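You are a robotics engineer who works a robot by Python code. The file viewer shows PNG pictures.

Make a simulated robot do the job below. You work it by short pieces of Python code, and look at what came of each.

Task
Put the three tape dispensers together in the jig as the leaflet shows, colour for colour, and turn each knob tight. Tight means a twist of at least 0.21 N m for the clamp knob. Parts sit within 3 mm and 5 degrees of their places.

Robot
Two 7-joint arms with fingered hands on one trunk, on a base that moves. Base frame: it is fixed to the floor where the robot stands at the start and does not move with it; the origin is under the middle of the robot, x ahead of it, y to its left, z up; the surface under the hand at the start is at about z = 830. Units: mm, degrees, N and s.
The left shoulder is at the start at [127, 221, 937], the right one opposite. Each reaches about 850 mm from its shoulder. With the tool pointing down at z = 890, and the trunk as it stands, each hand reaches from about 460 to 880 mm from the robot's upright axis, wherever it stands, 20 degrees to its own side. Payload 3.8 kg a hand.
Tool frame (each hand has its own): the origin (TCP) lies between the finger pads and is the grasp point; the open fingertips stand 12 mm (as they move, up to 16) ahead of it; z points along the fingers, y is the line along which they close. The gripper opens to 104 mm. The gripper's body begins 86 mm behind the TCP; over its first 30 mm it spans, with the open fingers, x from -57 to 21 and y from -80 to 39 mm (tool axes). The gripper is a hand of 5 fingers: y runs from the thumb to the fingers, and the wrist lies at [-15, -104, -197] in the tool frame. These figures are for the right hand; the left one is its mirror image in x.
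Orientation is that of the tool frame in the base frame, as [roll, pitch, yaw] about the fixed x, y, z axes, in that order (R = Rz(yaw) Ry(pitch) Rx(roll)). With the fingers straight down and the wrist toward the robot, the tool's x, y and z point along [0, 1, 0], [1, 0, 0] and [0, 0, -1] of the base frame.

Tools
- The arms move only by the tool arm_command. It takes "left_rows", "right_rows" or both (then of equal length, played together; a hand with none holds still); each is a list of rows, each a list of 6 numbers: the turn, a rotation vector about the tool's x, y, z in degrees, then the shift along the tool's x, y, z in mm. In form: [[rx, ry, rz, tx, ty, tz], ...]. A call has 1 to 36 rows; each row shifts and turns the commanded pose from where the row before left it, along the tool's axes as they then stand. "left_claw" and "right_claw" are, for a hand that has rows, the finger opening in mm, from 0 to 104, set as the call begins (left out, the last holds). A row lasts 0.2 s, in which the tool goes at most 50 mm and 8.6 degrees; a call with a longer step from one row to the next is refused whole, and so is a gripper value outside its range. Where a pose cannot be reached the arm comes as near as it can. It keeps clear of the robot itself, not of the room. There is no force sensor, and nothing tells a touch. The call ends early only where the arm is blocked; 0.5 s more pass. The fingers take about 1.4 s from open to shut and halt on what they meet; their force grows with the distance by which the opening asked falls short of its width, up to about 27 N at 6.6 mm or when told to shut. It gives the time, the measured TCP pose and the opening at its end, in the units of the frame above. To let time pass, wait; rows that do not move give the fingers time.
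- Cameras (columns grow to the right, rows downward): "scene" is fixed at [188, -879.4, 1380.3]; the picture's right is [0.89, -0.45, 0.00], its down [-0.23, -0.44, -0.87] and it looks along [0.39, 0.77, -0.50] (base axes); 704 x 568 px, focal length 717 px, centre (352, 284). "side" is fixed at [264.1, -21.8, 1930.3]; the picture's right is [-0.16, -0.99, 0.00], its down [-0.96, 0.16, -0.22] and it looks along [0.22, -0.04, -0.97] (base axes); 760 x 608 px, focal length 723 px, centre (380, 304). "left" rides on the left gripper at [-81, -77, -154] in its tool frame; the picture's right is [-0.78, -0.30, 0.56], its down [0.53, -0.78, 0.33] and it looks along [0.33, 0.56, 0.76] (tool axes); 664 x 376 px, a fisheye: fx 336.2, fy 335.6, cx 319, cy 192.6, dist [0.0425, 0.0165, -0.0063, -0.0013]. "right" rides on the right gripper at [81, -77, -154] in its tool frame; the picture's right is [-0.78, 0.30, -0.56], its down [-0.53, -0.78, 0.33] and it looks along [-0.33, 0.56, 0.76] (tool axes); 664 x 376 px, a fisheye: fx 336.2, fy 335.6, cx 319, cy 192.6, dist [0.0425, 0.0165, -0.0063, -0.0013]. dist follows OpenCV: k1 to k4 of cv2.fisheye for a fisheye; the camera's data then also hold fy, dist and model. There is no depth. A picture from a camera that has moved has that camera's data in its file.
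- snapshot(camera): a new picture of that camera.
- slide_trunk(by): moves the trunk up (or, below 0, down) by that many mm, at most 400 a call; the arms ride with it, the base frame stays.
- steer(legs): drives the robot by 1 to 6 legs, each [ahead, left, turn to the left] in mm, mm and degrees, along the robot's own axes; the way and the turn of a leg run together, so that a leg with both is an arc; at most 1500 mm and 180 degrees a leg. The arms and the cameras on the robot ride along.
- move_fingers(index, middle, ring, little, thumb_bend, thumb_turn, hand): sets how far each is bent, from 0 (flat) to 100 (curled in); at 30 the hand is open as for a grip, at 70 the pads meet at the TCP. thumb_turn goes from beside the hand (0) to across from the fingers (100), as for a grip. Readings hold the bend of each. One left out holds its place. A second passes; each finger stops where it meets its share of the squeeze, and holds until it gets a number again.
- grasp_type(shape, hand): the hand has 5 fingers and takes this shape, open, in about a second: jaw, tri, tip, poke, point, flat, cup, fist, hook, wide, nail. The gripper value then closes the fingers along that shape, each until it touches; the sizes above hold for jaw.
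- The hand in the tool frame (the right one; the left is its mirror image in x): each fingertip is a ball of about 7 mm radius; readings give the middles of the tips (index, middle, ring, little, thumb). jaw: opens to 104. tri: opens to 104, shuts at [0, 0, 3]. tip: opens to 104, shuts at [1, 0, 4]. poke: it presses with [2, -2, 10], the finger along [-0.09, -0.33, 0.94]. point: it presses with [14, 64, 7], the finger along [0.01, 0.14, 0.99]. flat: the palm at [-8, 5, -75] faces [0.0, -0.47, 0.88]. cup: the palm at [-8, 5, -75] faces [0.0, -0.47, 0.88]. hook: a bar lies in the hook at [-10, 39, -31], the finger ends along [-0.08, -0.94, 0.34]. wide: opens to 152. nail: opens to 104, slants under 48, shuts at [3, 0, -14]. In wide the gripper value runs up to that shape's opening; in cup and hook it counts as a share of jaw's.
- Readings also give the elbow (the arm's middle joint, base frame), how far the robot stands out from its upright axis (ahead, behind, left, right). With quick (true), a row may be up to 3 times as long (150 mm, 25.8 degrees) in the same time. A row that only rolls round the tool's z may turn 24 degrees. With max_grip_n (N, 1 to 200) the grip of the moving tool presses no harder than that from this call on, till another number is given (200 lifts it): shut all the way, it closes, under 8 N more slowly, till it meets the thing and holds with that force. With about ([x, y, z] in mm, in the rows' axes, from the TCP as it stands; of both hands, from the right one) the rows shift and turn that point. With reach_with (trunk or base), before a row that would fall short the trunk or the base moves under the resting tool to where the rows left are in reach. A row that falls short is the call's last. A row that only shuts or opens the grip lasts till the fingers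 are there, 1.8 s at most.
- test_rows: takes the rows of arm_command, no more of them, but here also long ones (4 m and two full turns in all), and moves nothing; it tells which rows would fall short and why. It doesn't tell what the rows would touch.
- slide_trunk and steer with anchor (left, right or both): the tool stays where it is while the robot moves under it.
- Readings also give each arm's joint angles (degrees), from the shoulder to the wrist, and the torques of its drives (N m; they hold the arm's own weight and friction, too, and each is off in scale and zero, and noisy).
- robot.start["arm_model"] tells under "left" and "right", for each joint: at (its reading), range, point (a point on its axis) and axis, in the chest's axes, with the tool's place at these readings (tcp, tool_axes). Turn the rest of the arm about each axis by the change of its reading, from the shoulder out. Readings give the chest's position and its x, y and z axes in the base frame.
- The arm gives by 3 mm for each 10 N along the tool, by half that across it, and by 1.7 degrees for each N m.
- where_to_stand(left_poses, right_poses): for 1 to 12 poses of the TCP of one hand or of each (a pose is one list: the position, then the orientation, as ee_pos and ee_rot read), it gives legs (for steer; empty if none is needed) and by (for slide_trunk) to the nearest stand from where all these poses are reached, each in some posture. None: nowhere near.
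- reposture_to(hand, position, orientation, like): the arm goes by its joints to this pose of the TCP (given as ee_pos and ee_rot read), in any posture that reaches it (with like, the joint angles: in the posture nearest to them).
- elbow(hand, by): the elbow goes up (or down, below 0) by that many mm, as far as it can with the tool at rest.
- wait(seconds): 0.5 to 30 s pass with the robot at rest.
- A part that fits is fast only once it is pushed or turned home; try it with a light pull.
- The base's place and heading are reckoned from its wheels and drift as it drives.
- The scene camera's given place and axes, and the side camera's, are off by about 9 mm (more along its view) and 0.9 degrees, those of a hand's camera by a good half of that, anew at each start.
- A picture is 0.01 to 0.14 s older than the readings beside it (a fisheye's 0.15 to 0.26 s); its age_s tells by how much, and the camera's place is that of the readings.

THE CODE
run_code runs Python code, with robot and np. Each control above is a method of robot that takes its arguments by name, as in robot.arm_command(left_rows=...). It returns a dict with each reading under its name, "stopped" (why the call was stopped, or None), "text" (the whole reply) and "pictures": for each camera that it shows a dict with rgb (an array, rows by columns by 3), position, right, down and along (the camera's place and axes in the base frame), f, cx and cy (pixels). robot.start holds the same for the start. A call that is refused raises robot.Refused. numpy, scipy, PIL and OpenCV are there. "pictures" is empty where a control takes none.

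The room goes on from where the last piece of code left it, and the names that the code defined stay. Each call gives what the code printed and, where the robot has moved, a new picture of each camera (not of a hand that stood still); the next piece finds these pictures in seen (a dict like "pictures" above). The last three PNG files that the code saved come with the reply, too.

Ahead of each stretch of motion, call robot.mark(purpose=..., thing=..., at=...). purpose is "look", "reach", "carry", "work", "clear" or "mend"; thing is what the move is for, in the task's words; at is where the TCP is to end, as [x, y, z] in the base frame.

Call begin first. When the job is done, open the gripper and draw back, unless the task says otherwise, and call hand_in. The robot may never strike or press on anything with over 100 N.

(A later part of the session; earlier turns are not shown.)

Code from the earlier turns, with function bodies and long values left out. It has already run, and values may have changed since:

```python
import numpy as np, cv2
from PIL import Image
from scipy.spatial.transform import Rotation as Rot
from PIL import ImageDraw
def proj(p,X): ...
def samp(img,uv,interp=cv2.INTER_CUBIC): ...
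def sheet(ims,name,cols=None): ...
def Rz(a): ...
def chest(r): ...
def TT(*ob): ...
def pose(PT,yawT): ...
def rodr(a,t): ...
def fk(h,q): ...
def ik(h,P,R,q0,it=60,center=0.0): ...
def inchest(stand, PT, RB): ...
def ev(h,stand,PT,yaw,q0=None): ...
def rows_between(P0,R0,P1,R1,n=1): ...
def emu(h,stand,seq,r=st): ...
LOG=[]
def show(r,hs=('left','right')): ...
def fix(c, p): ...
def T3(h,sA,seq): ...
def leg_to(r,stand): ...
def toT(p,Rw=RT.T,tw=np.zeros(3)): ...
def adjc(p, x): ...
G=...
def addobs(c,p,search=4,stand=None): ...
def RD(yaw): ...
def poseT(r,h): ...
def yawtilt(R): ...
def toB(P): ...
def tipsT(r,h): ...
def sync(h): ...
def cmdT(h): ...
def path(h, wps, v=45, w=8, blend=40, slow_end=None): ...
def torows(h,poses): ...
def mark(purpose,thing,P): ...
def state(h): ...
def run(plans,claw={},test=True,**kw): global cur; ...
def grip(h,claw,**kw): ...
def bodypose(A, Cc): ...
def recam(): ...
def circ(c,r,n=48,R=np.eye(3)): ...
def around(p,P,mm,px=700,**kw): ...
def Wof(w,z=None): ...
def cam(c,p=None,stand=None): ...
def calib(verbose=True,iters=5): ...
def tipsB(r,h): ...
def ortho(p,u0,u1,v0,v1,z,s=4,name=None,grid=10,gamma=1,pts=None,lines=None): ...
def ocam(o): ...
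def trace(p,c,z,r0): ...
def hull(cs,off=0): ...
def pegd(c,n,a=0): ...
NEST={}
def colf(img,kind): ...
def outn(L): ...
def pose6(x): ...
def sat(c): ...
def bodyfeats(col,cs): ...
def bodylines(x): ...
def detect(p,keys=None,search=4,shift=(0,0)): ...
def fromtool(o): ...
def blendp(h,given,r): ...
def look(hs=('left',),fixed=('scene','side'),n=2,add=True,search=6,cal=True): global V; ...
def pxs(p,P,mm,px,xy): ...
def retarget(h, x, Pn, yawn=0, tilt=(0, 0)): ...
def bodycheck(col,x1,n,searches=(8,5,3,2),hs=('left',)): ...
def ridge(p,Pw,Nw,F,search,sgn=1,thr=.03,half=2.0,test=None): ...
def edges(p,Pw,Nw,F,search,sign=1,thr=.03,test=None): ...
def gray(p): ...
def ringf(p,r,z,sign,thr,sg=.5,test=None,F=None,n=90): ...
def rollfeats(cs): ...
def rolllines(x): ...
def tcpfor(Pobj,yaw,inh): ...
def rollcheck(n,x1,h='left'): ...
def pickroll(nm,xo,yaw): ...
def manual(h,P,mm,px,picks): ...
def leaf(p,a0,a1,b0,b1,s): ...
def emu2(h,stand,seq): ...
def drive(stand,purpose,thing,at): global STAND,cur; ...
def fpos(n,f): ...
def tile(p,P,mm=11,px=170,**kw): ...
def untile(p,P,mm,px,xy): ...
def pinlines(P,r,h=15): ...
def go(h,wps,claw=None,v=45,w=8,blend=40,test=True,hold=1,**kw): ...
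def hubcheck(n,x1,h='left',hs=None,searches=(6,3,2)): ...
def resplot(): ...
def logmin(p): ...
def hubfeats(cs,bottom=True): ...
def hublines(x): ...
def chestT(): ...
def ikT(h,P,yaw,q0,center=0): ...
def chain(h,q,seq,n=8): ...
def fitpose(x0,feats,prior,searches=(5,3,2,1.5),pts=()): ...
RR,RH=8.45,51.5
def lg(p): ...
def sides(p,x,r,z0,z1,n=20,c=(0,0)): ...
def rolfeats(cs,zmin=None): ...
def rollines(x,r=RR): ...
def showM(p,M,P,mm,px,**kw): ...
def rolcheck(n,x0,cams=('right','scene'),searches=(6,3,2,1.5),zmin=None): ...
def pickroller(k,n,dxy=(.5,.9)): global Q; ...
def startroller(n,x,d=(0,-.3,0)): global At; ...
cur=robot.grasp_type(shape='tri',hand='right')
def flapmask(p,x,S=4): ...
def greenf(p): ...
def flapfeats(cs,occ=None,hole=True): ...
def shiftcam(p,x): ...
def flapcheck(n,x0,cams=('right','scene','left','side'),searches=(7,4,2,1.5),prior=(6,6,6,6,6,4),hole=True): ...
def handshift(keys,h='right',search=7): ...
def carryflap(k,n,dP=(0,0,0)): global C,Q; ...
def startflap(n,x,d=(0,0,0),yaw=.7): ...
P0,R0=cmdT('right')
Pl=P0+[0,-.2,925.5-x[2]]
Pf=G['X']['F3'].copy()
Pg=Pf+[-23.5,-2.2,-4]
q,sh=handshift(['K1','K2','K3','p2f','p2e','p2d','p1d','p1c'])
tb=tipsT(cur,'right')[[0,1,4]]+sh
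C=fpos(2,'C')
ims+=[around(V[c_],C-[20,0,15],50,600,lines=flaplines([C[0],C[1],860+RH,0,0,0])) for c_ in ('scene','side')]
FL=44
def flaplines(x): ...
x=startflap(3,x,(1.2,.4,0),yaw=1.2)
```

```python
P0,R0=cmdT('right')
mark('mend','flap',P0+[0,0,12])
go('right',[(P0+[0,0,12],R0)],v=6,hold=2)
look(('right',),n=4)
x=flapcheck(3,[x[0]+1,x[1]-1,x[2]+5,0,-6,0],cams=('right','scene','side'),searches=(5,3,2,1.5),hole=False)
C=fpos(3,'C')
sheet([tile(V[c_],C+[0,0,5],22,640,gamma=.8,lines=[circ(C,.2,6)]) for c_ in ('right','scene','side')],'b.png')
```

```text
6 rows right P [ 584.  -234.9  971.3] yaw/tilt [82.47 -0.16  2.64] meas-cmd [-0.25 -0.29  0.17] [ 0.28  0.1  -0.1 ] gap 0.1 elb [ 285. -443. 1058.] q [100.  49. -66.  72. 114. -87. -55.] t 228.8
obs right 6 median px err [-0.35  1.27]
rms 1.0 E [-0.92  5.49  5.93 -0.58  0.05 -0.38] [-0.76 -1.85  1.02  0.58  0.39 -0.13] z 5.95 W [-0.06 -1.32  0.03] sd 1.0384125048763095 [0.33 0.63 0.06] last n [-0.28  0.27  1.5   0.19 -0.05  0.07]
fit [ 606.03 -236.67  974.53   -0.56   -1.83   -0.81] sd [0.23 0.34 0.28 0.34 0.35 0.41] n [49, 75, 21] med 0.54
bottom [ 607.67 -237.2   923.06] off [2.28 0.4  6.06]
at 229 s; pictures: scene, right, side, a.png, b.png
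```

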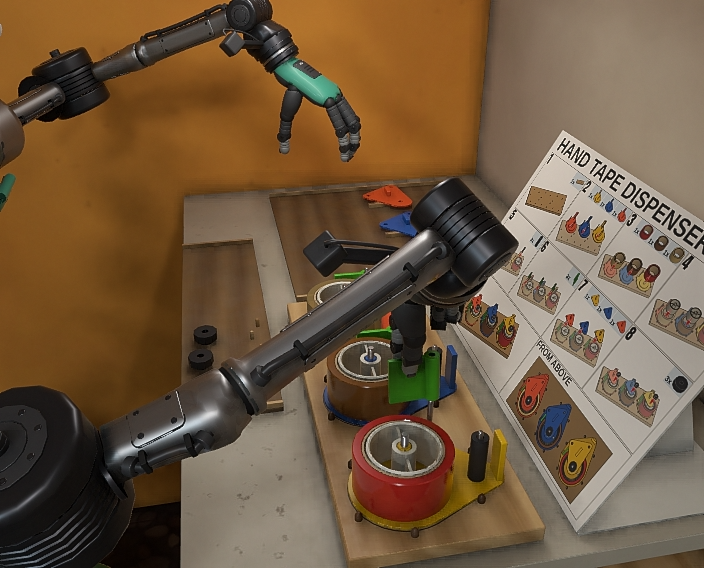

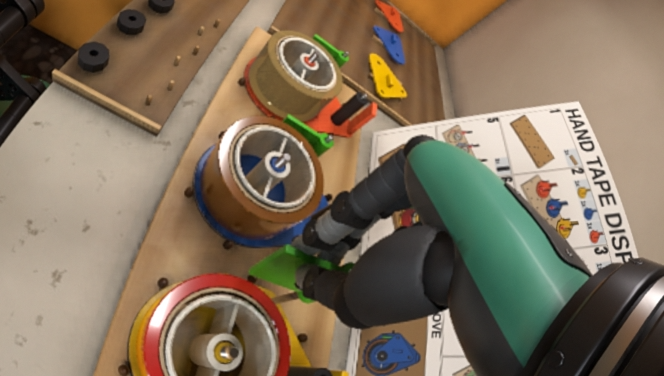

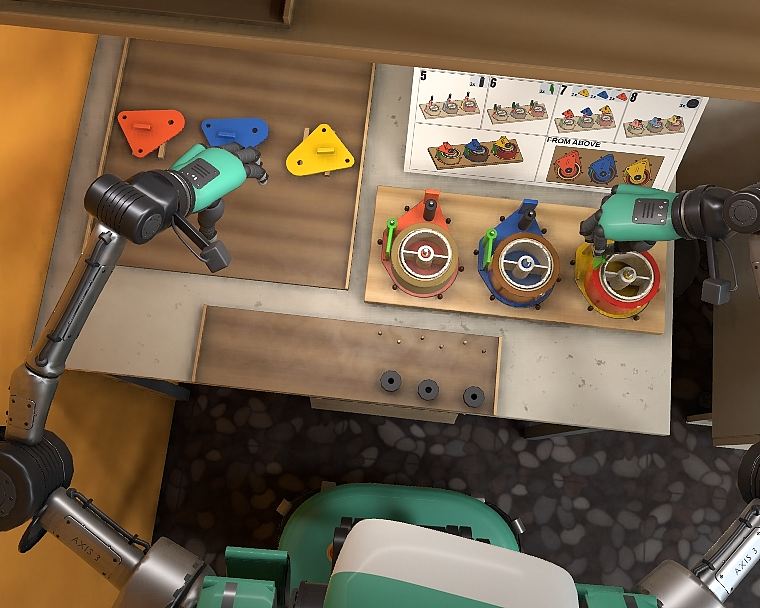

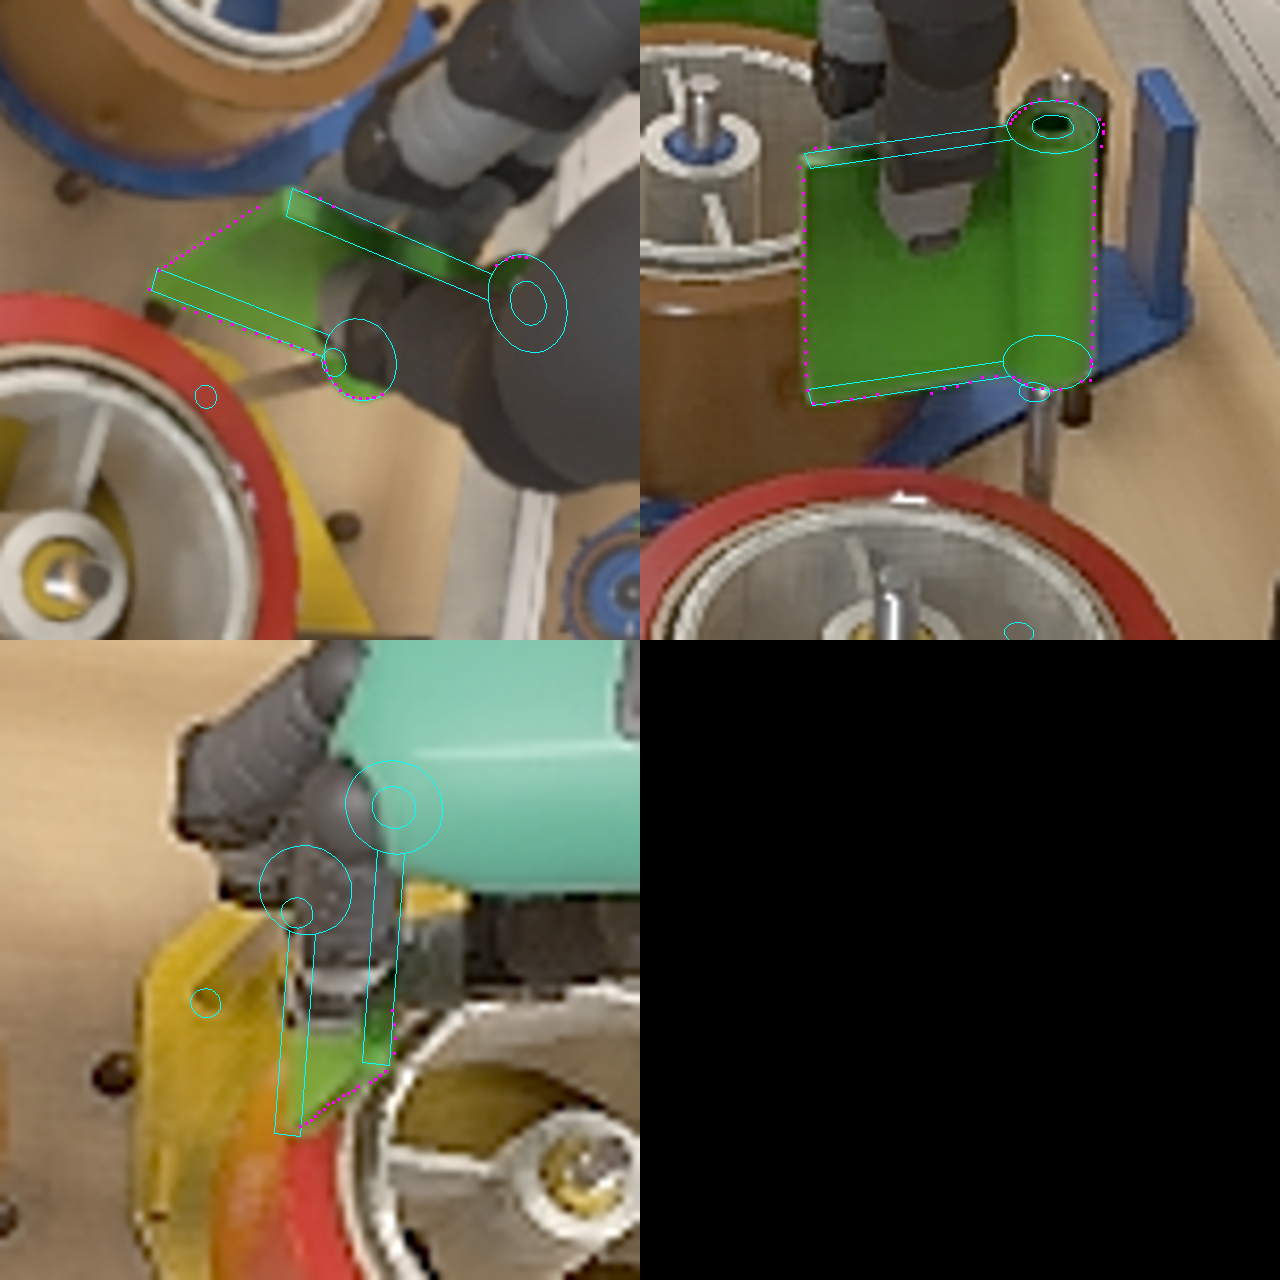

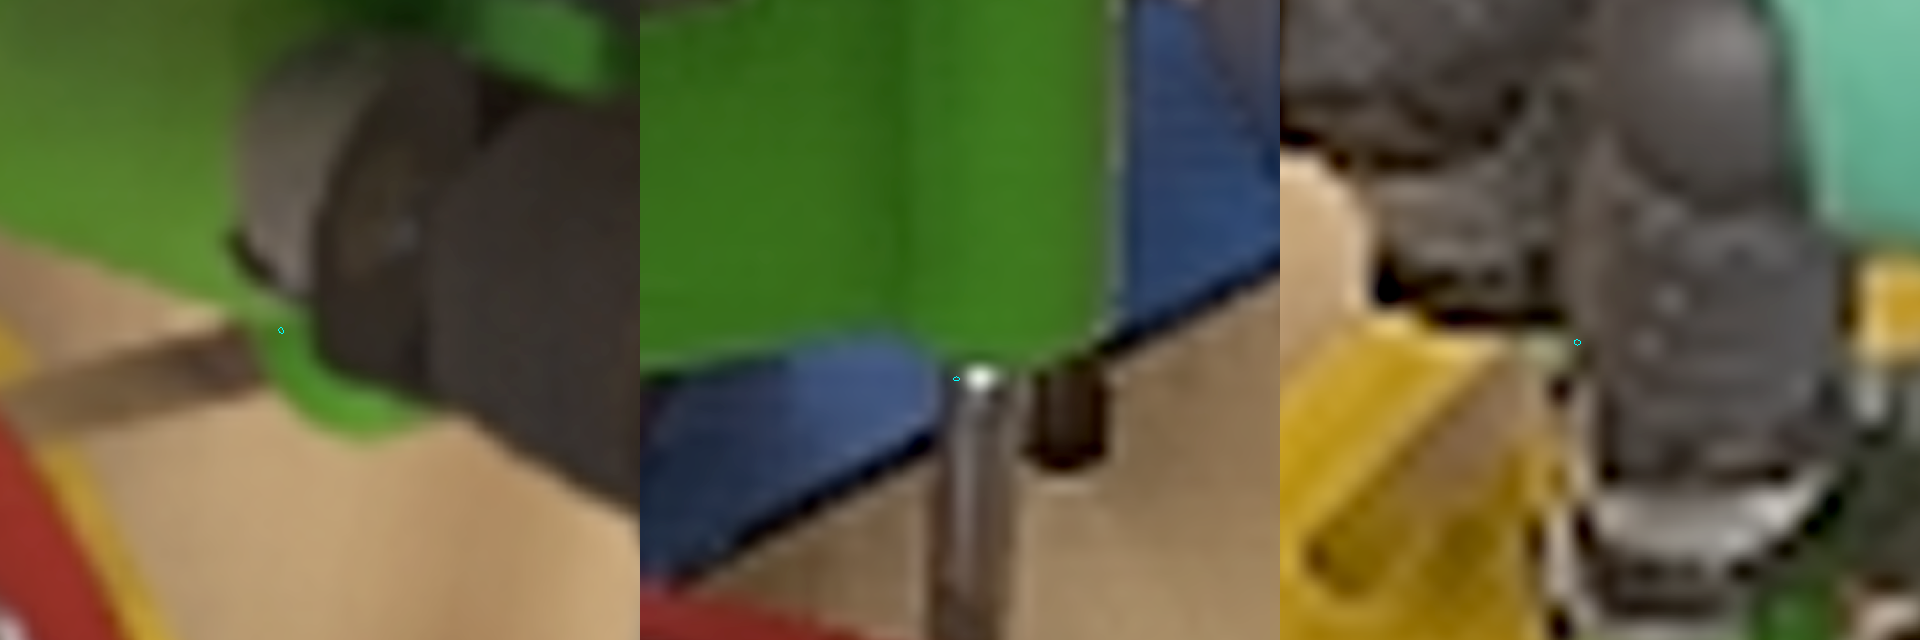

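```python
def pinfit(P0,cs,z0=-30,z1=-4,r=2.9,show=True):
    # both silhouettes of a pin as the strongest colour steps; returns u,v
    obs=[]
    for p in cs:
        zz=np.linspace(z0,z1,14); Pw=P0+zz[:,None]*[0,0,1.]; uv=proj(p,Pw); t=uv[-1]-uv[0]; t/=np.linalg.norm(t); n=np.array([-t[1],t[0]])
        k=p['f']/np.linalg.norm(Pw.mean(0)-p['position']); a=np.arange(-7*k,7*k,.1)
        prof=samp(p['rgb'].astype(np.float32),uv[:,None]+a[None,:,None]*n).mean(0); obs.append((a/k,prof))
    return obs
def profplot(obs,name):
    im=Image.new('RGB',(900,260*len(obs)),'white'); d=ImageDraw.Draw(im)
    for i,(a,pr) in enumerate(obs):
        a0,a1=a[0],a[-1]
        for g in np.arange(np.ceil(a0),a1): xx=(g-a0)/(a1-a0)*900; d.line([xx,260*i,xx,260*i+255],fill=(200,200,200)); d.text((xx+2,260*i),str(int(g)),fill='black')
        for c,col in enumerate(('red','green','blue')): d.line([((u-a0)/(a1-a0)*900,260*i+255-vv) for u,vv in zip(a,pr[:,c])],fill=col,width=2)
    im.save(name)
Pb=pose6(x)[0]+pose6(x)[1]@[0,0,-RH]
obs=pinfit(C,[V['scene']],-14,-9)+pinfit(C,[V['right']],-28,-14)+pinfit(C,[V['side']],-48,-25)
profplot(obs,'b.png')
sheet([tile(V[c_],x[:3]-[18,0,30],42,900,gamma=.8,lines=flaplines(x),lines2=[circ(C+[1.8,.3,-2],2.75),circ(C+[1.8,.3,-20],2.75)]) for c_ in ('right','scene')],'a.png')
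for c_ in ('scene','right','side'):
    p=V[c_]; uv=proj(p,np.array([C-[0,0,25],C-[0,0,10]])); t=uv[1]-uv[0]; t/=np.linalg.norm(t); n=np.array([-t[1],t[0]]); k=p['f']/np.linalg.norm(C-p['position'])
    print(c_,[round(float((proj(p,C+e)-proj(p,C))@n/k),2) for e in np.eye(3)])
```

```text
scene [0.97, -0.33, -0.0]
right [0.52, -0.87, -0.0]
side [-0.67, -0.81, 0.0]
at 229 s; pictures: b.png, a.png
```

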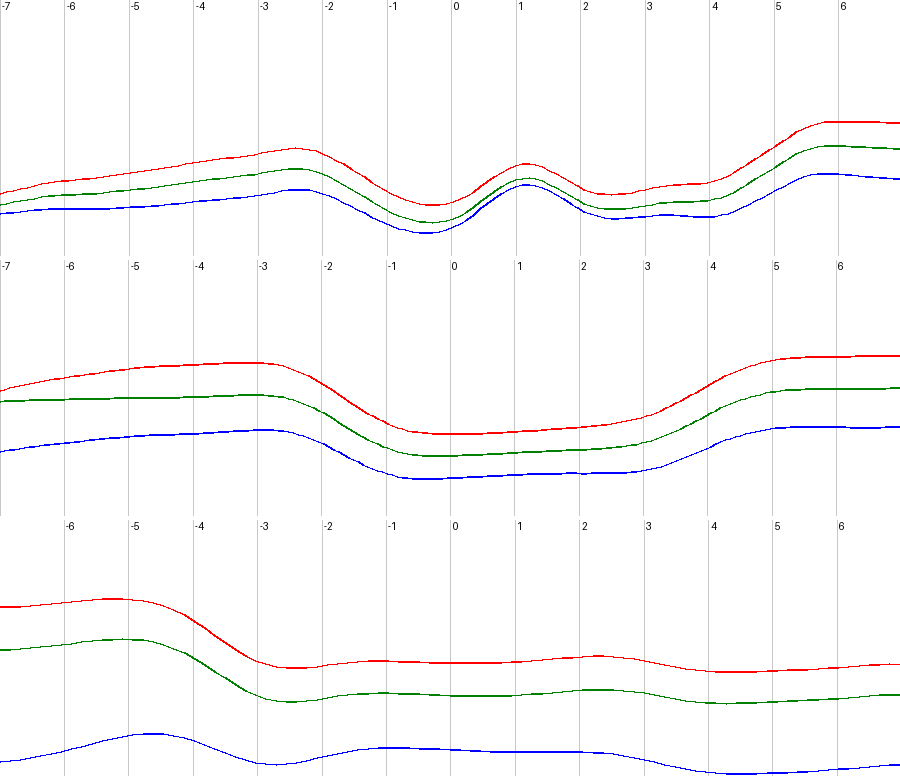

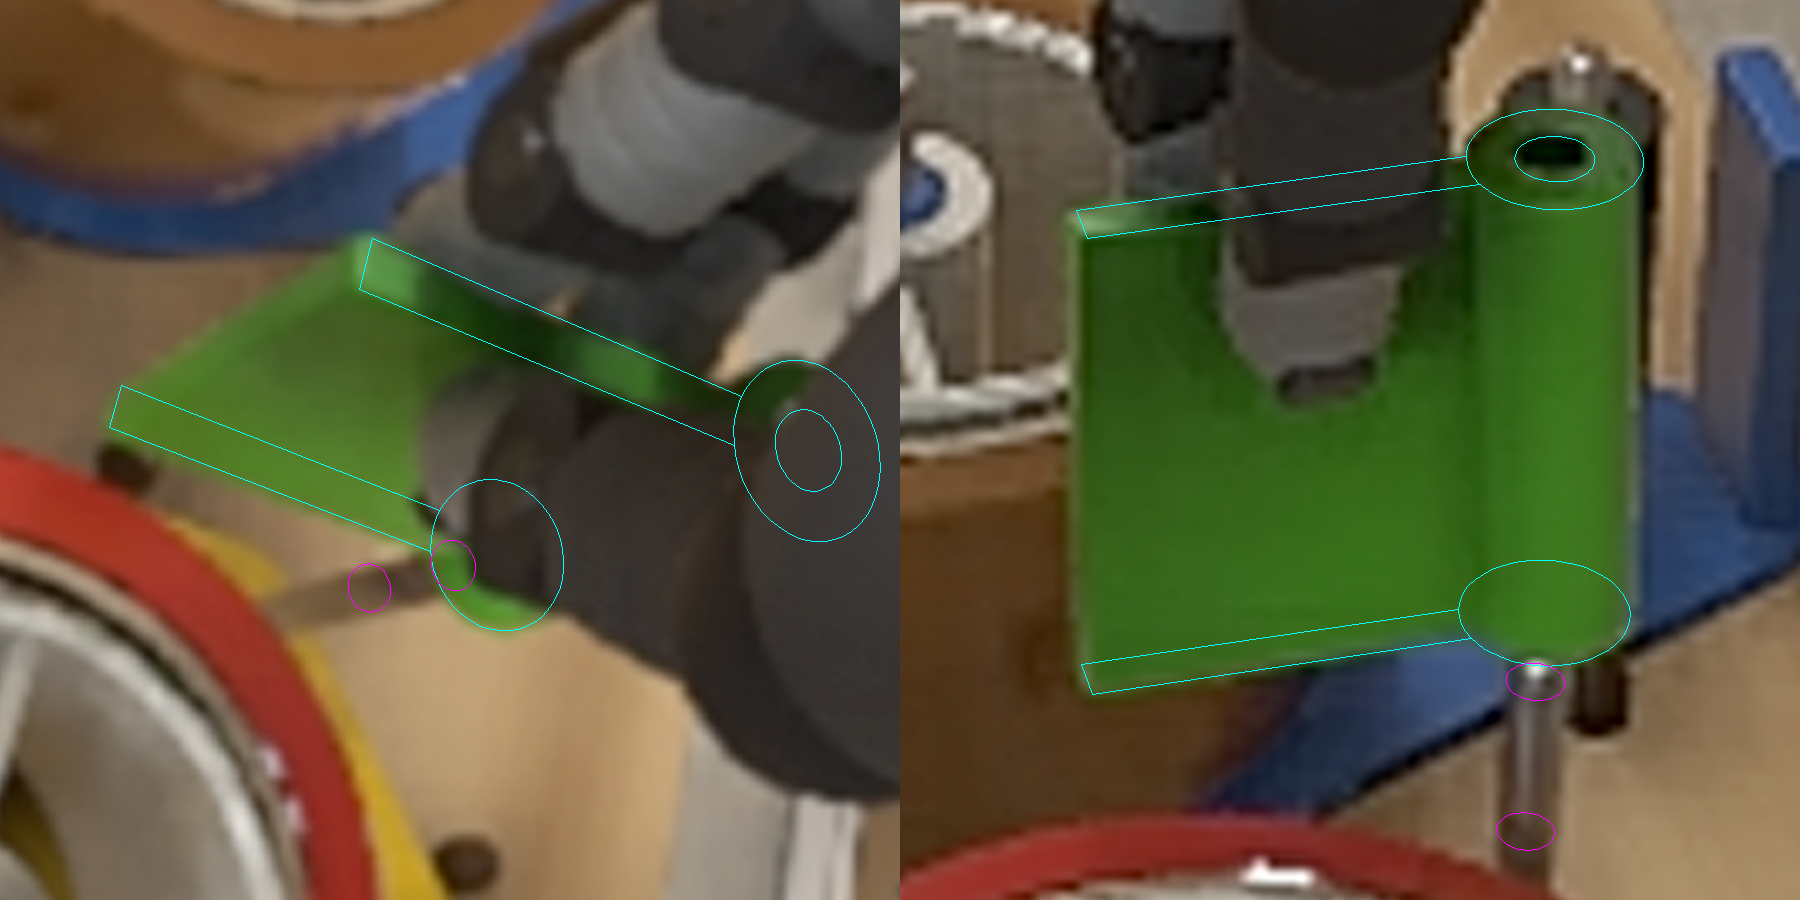

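```python
FL,FR=44.6,8.3
Ct=C+[1.55,-.7,0]; yw=-.3
w1=retarget('right',x,Ct+[0,0,RH+3],yawn=yw); w2=retarget('right',x,Ct+[0,0,RH-4],yawn=yw)
p1=path('right',[w1],3,2); 
mark('carry','flap',w2[0]-[0,0,35])
run({'right':p1+[w1]+[(w1[0]+(w2[0]-w1[0])*s,w1[1]) for s in (.35,.7,1,1,1)]})
look(('right',))
x=flapcheck(3,[*(Ct+[0,0,RH-4]),0,0,yw],cams=('right','scene','side'),searches=(4,2,1.5),hole=False)
```

```text
9 rows right P [ 583.3 -235.5  962.1] yaw/tilt [82.69 -1.83  3.05] meas-cmd [-1.69  0.9   0.28] [ 0.11 -0.06 -0.33] gap 0.1 elb [ 288. -440. 1055.] q [ 99.  48. -66.  70. 115. -87. -55.] t 230.7
obs right 6 median px err [-0.96  0.18]
rms 1.0 E [-0.91  5.46  5.91 -0.57  0.04 -0.38] [-0.74 -1.81  1.    0.58  0.4  -0.12] z 5.9 W [-0.06 -1.26  0.03] sd 1.0347222522076778 [0.32 0.63 0.06] last n [0.14 0.29 1.   0.11 0.06 0.05]
fit [ 606.94 -235.56  964.81   -1.8    -0.04    1.53] sd [0.2  0.4  0.31 0.35 0.33 0.36] n [46, 63, 20] med 0.39
bottom [ 607.02 -237.17  913.34] off [ 1.63  0.42 -3.66]
at 231 s; pictures: scene, right, side, a.png
```

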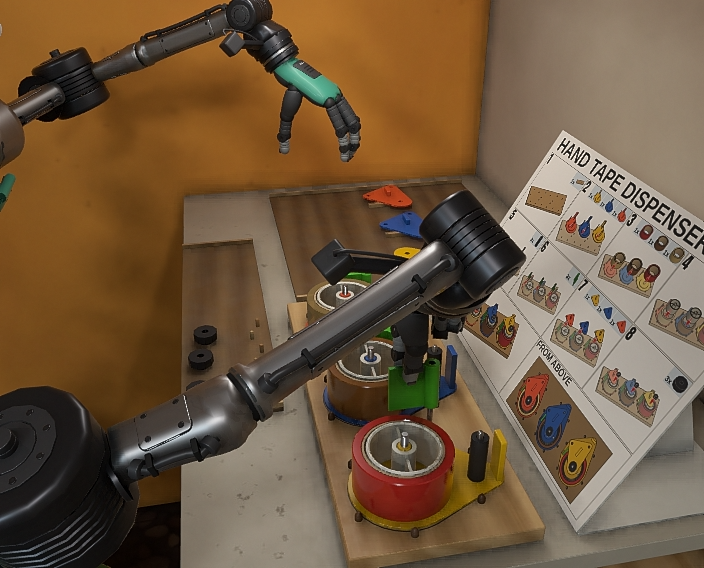

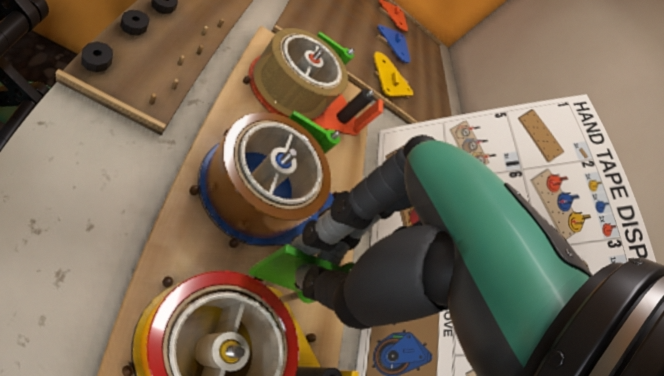

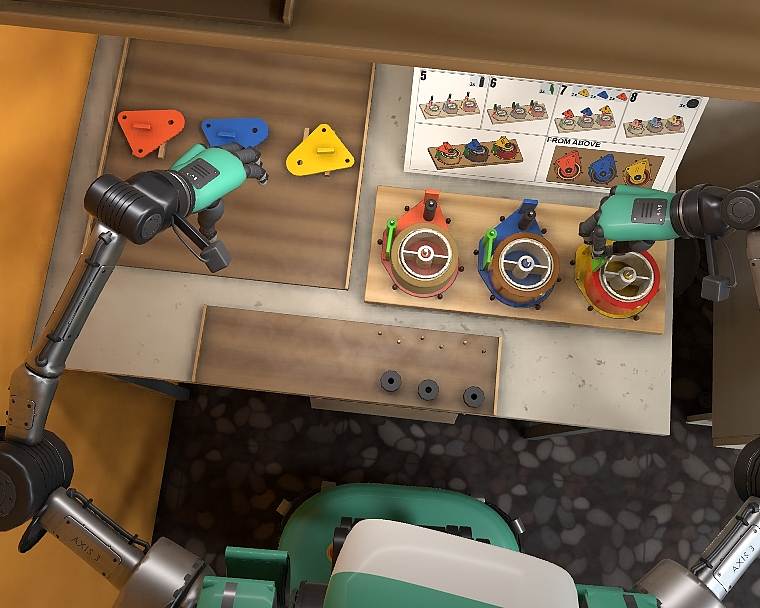

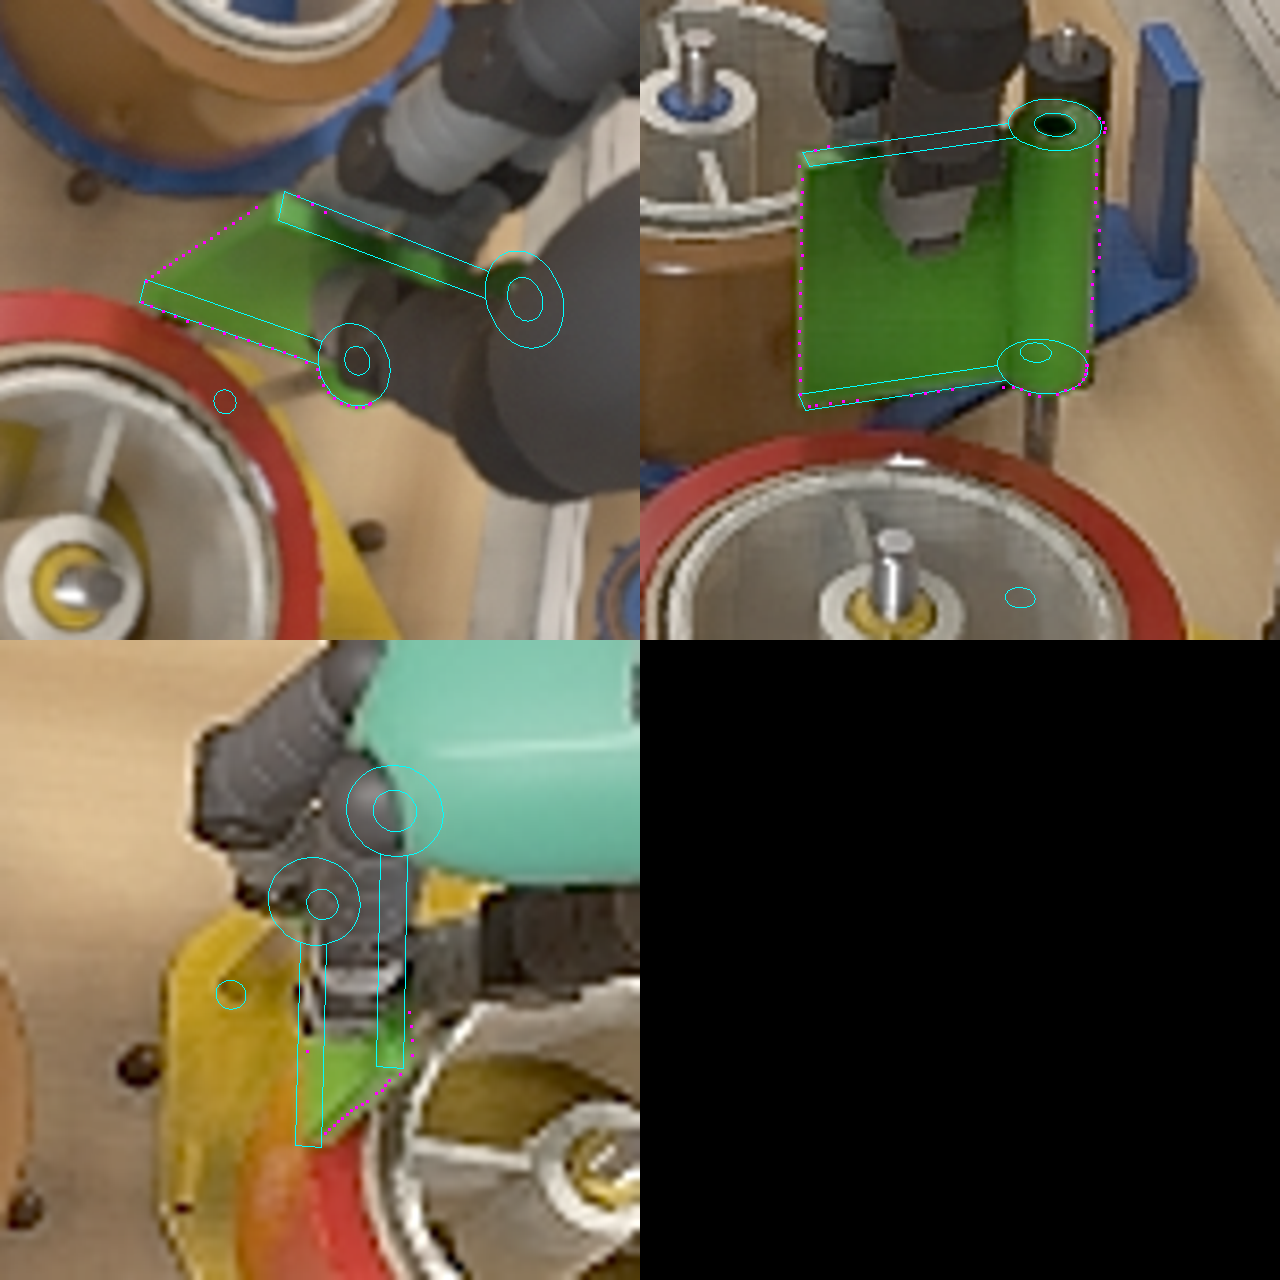

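```python
P0,R0=cmdT('right'); R1=Rz(-.8)@R0; P1=P0+[0,-.6,-8]; Pl=P0+[0,-.8,924.5-x[2]]
go('right',[(P1,R1),(Pl,R1)],v=[5,11],blend=2,hold=0)
mark('clear','flap',Pl+[0,0,60])
run({'right':[cmdT('right')]},{'right':15},False)
go('right',[(Pl+[0,0,50],R1)],v=25,hold=2)
look(('right',))
C=fpos(3,'C')+[1.6,-.2,0]; ims=[around(V[c_],C-[20,0,15],50,600,lines=flaplines([C[0],C[1],860+RH,0,0,-1.1])) for c_ in ('right','scene','side')]
sheet(ims,'a.png',3)
```

```text
6 rows right P [ 582.8 -235.1  929.4] yaw/tilt [82.2  -1.49  3.13] meas-cmd [-2.19  1.98  7.89] [ 0.17 -0.37 -0.03] gap 0.1 elb [ 283. -446. 1041.] q [ 96.  50. -68.  72. 115. -83. -57.] t 232.5
1 rows right P [ 583.9 -236.7  925.9] yaw/tilt [82.21 -1.28  3.2 ] meas-cmd [-1.12  0.41  4.39] [ 0.24 -0.58 -0.03] gap 16.2 elb [ 282. -447. 1040.] q [ 95.  50. -68.  73. 115. -83. -57.] t 234.0
6 rows right P [ 584.3 -238.1  971.2] yaw/tilt [82.19 -1.8   3.07] meas-cmd [-0.71 -1.04 -0.31] [ 0.11 -0.06 -0.03] gap 16.2 elb [ 291. -442. 1058.] q [100.  48. -66.  70. 115. -88. -54.] t 235.3
obs right 5 median px err [-0.01  1.51]
rms 1.0 E [-0.89  5.47  5.93 -0.57  0.04 -0.38] [-0.75 -1.78  1.04  0.59  0.4  -0.12] z 5.95 W [-0.1  -1.22  0.03] sd 1.0316333490971317 [0.32 0.63 0.06] last n [-0.27 -0.21  0.57  0.17 -0.02  0.1 ]
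at 235 s; pictures: scene, right, side, a.png
```

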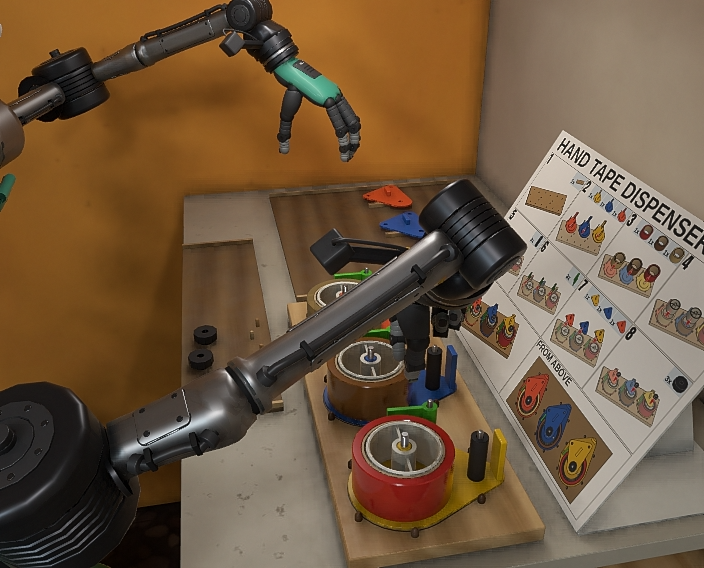

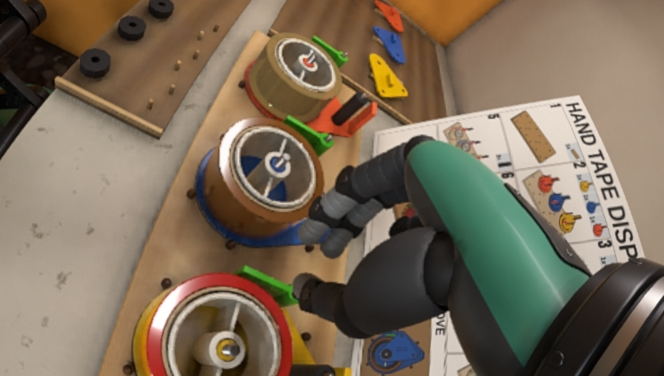

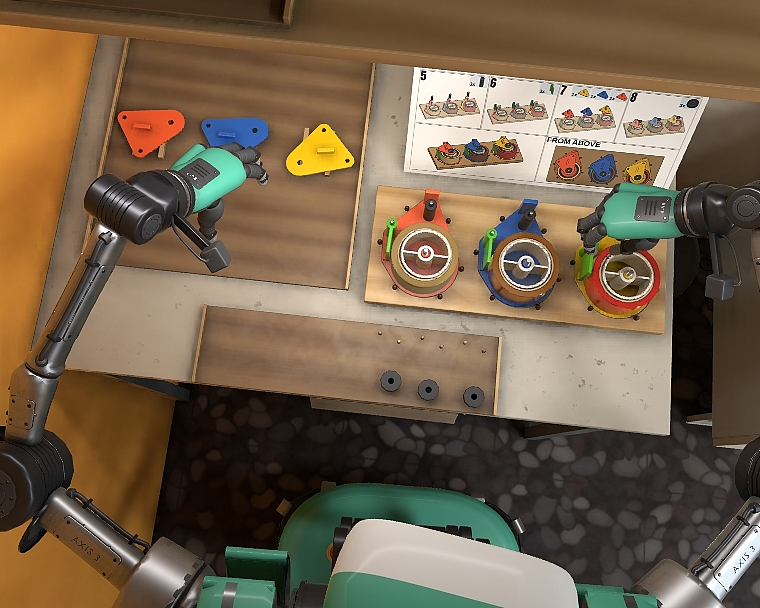

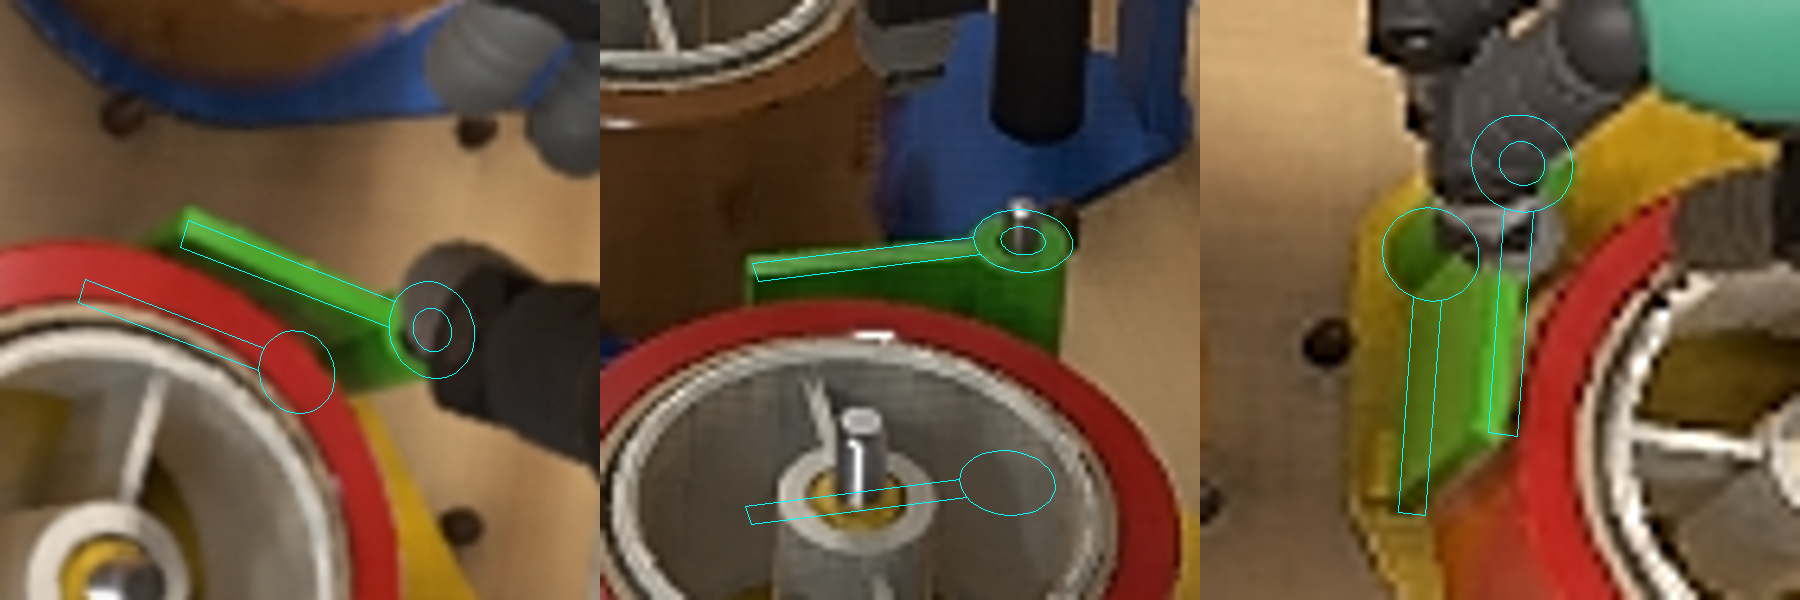

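```python
for r in LOG[-4:]: print(r['time_s'],r['right_joint torques'],r['right_fingertips'],list(r['pictures']),r['stopped'])
ims=[]
for r in LOG[-3:-1]:
    for c_ in ('scene','side','right'):
        if c_ in r['pictures']:
            p=cam(c_,r['pictures'][c_]); ims.append(around(p,C+[-15,0,20],90,600,gamma=.7))
if ims: sheet(ims,'a.png',3)
```

```text
230.7 [15.46, 0.35, 7.23, 0.96, 0.61, 0.32, -0.01] [[10.7, 3.8, 5.2], [-8.5, 7.2, 4.1], [-24.8, -3.1, -65.6], [-37.1, -5.4, -71.4], [0.8, -10.2, 3.5]] [] None
232.5 [8.61, 1.48, 3.13, 1.24, -0.56, -0.27, -0.15] [[10.7, 3.8, 5.2], [-8.5, 7.2, 4.1], [-24.8, -3.1, -65.6], [-37.1, -5.4, -71.4], [0.6, -8.8, 3.0]] [] None
234.0 [11.75, 0.66, 4.7, 1.67, 0.19, -0.01, 0.06] [[9.2, 13.5, 3.7], [-9.1, 15.3, 4.5], [-24.9, -8.8, -53.9], [-35.7, -8.1, -63.7], [0.1, -16.1, 2.4]] [] None
235.3 [15.61, 0.07, 7.17, 1.12, 0.62, 0.27, 0.04] [[9.2, 13.5, 3.7], [-9.1, 15.3, 4.5], [-25.6, -6.6, -55.1], [-36.5, -8.3, -62.0], [0.1, -16.1, 2.4]] [] None
at 235 s; pictures: none, as the robot has not moved
```

```python
for st_ in [(55,20,-24),(60,30,-19),(60,40,-15)]:
    print(st_)
    emu2('left',st_,[((731,180,900),-81),((731,180,862),-81),((731,180,960),-81),((604,-280,960),0),((604,-280,922),0),((604,-280,970),0),((744,338,950),0),((744,338,862),0),((744,338,960),0),((604,-130,960),-90),((604,-130,922),-90),((743,475,950),0),((743,475,862),0),((743,475,960),0),((604,20,960),-90),((604,20,922),-90)])
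    emu2('right',st_,[((400,-420,1000),0)]+sum([[((*K,930),90),((*K,856),90),((*K,960),90),((*NEST[n],960),100),((*NEST[n],930),100),((*NEST[n],930),20),((*NEST[n],930),-50),((*NEST[n],960),20)] for K,n in (((368,-87),3),((370,-19),2),((377,38),1))],[]))
```

```text
(55, 20, -24)
    left every row is in reach
    right every row is in reach
(60, 30, -19)
    left every row is in reach
    right every row is in reach
(60, 40, -15)
    left every row is in reach
    right every row is in reach
at 235 s; pictures: scene, side
```

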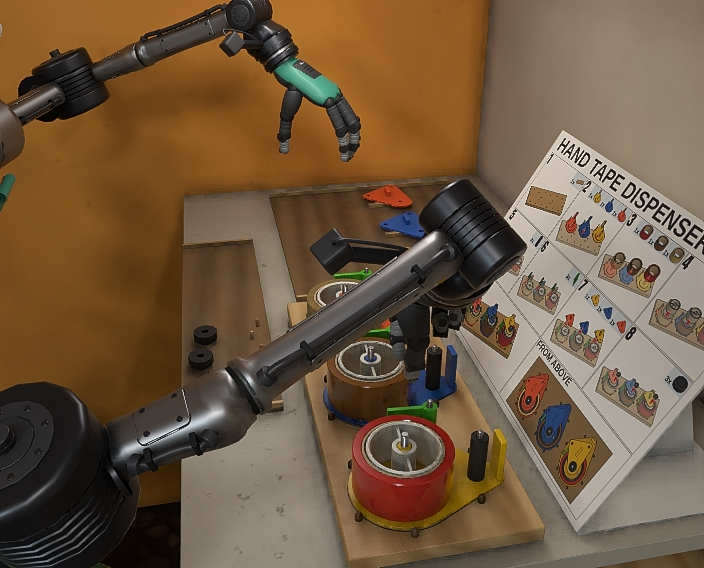

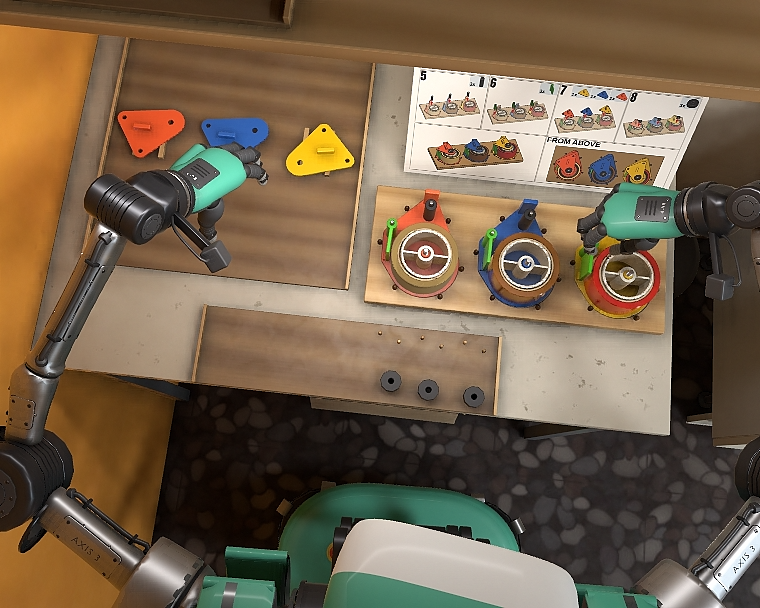

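```python
def chainS(h,stand,seq,n=8):
    x_,y_,hd=cur['robot x, y, heading']; c,Rch=chest(cur); Rch=Rot.from_matrix(Rch).as_matrix(); M_=Rz(stand[2])@Rz(-hd)
    cT=M_@(c-[x_,y_,0])+[stand[0],stand[1],G['z']]; RT_=M_@Rch
    q=np.array(cur[h+'_joint angles'],float); p,r,_,_=fk(h,q); Pp=RT_@p+cT; yp=yawtilt(RT_@r)[0]
    for P_,y2 in seq:
        for s in np.linspace(0,1,n+1)[1:]:
            q,e,pts=ik(h,RT_.T@(Pp+(np.array(P_)-Pp)*s-cT),RT_.T@RD(yp+(y2-yp)*s),q)
        Pp,yp=np.array(P_,float),y2; print('  ',P_,y2,'q',q.round(),'e',round(e,1),'elb',(RT_@pts[3]+cT).round())
for st_ in [(55,20,-24),(58,30,-18)]:
    print(st_)
    chainS('left',st_,[((731,180,862),-81),((604,-280,922),0),((744,338,862),0),((604,-130,922),-90),((743,475,862),0),((604,20,922),-90),((560,300,1020),-30)])
    chainS('right',st_,[((400,-420,1000),0),((368,-87,856),90),((565,-291,930),110),((565,-291,930),-60),((377,38,856),90),((565,8,930),110),((565,8,930),-60)])
```

```text
(55, 20, -24)
   (731, 180, 862) -81 q [ 96.  76. -81.  78. 120. -70. -60.] e 0.0 elb [ 422.  405. 1059.]
   (604, -280, 922) 0 q [110.   4. -90.  71.  59. -93.  90.] e 0.2 elb [ 481.   64. 1101.]
   (744, 338, 862) 0 q [106.  98. -93.  99.  72. -56.  31.] e 0.2 elb [ 330.  465. 1067.]
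   (604, -130, 922) -90 q [108.  47. -87.  96. 105. -60. -19.] e 0.1 elb [ 499.  280. 1087.]
   (743, 475, 862) 0 q [107. 102. -94.  80.  88. -52.   3.] e 0.1 elb [ 310.  472. 1065.]
   (604, 20, 922) -90 q [112.  73. -90. 109. 114. -64. -33.] e 0.0 elb [ 433.  394. 1084.]
   (560, 300, 1020) -30 q [123. 119. -74. 124. 101. -85.   1.] e 0.0 elb [ 227.  485. 1039.]
   (400, -420, 1000) 0 q [104.  80. -67. 119.  91. -74.  17.] e 0.0 elb [  -5. -501. 1080.]
   (368, -87, 856) 90 q [ 90.  39. -80. 124. 102. -66. -34.] e 0.0 elb [ 190. -456. 1016.]
   (565, -291, 930) 110 q [ 104.   12.  -75.   38.  116. -109. -100.] e 0.0 elb [ 290. -361. 1079.]
   (565, -291, 930) -60 q [115.  26. -94.  94.  64. -98. 101.] e 0.2 elb [ 243. -414. 1121.]
   (377, 38, 856) 90 q [103.  16. -92. 115.  99. -53. -19.] e 0.1 elb [ 280. -376. 1063.]
   (565, 8, 930) 110 q [106. -12. -80.  46. 120. -88. -74.] e 0.1 elb [ 329. -243. 1083.]
   (565, 8, 930) -60 q [ 114.  -22.  -89.   65.   67. -110.  117.] e 0.0 elb [ 327. -189. 1115.]
(58, 30, -18)
   (731, 180, 862) -81 q [ 96.  65. -80.  74. 117. -70. -59.] e 0.0 elb [ 425.  411. 1052.]
   (604, -280, 922) 0 q [112.  -9. -92.  59.  62. -88.  86.] e 0.0 elb [ 447.   60. 1108.]
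   (744, 338, 862) 0 q [110.  87. -98.  97.  70. -56.  34.] e 0.2 elb [ 336.  481. 1070.]
   (604, -130, 922) -90 q [110.  35. -89.  89. 107. -59. -21.] e 0.1 elb [ 490.  277. 1094.]
   (743, 475, 862) 0 q [111.  93. -98.  80.  86. -52.   7.] e 0.1 elb [ 309.  493. 1067.]
   (604, 20, 922) -90 q [113.  61. -93. 104. 115. -62. -33.] e 0.0 elb [ 436.  397. 1095.]
   (560, 300, 1020) -30 q [129. 108. -82. 124.  98. -84.   6.] e 0.0 elb [ 236.  510. 1046.]
   (400, -420, 1000) 0 q [102.  92. -65. 122.  94. -74.  14.] e 0.0 elb [  -8. -485. 1081.]
   (368, -87, 856) 90 q [ 90.  50. -79. 130. 103. -64. -33.] e 0.0 elb [ 195. -460. 1025.]
   (565, -291, 930) 110 q [ 103.   27.  -75.   53.  118. -107.  -94.] e 0.1 elb [ 290. -389. 1070.]
   (565, -291, 930) -60 q [ 113.   37.  -91.  102.   62. -102.  101.] e 0.3 elb [ 252. -424. 1107.]
   (377, 38, 856) 90 q [102.  25. -91. 122.  96. -53. -15.] e 0.1 elb [ 296. -382. 1059.]
   (565, 8, 930) 110 q [105.   2. -80.  61. 120. -85. -68.] e 0.0 elb [ 349. -273. 1077.]
   (565, 8, 930) -60 q [ 132.  -14. -107.   75.   93.  -97.  125.] e 0.1 elb [ 331. -184. 1192.]
at 235 s; pictures: none, as the robot has not moved
```

```python
mark('clear','flap',[471,-316,1000])
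go('right',[([471,-316,1000],22)],claw=46,v=40,hold=0)
drive((58,27,-20.5),'reach','yellow cover',[718,83,1020])
cur=robot.wait(seconds=0.5) if False else cur
look(('left','right'),search=9)
sheet([Image.fromarray(V['left']['rgb']),Image.fromarray(V['right']['rgb'])],'a.png')
```

```text
9 rows right P [ 469.5 -314.3  998.8] yaw/tilt [22.09  0.24  0.21] meas-cmd [-1.45  1.69 -1.15] [ 0.21 -0.24  0.09] gap 44.6 elb [ 120. -538. 1075.] q [102.  87. -64. 122.  92. -74.  17.] t 237.6
leg [66.22223887319613, 73.59292949832592, -22.693904766199196]
left P [ 717.1   81.6 1019.9] yaw/tilt [-52.51   0.2   -0.1 ] meas-cmd [0. 0. 0.] [0. 0. 0.] gap 87.3 elb [ 441.  388. 1095.] q [114.  64. -79.  90.  97. -73.  -4.] t 239.6
right P [ 401.2 -420.4  999.5] yaw/tilt [-1.01  0.2   0.2 ] meas-cmd [0. 0. 0.] [0. 0. 0.] gap 44.6 elb [  -5. -491. 1074.] q [102.  86. -64. 122.  92. -74.  17.] t 239.6
[62.5, 12.5, -36.7]
obs left 7 median px err [0.21 0.66]
obs right 6 median px err [ 0.05 -1.29]
rms 1.01 E [-0.91  5.49  6.   -0.57  0.04 -0.38] [-0.72 -1.73  1.05  0.6   0.39 -0.12] z 5.89 W [-0.13  0.32 -0.19] sd 1.0317092470492444 [1.07 1.86 0.16] last n [ 1.13  0.37 -1.4   0.    0.02 -0.21]
at 240 s; pictures: scene, right, left, side, a.png
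```

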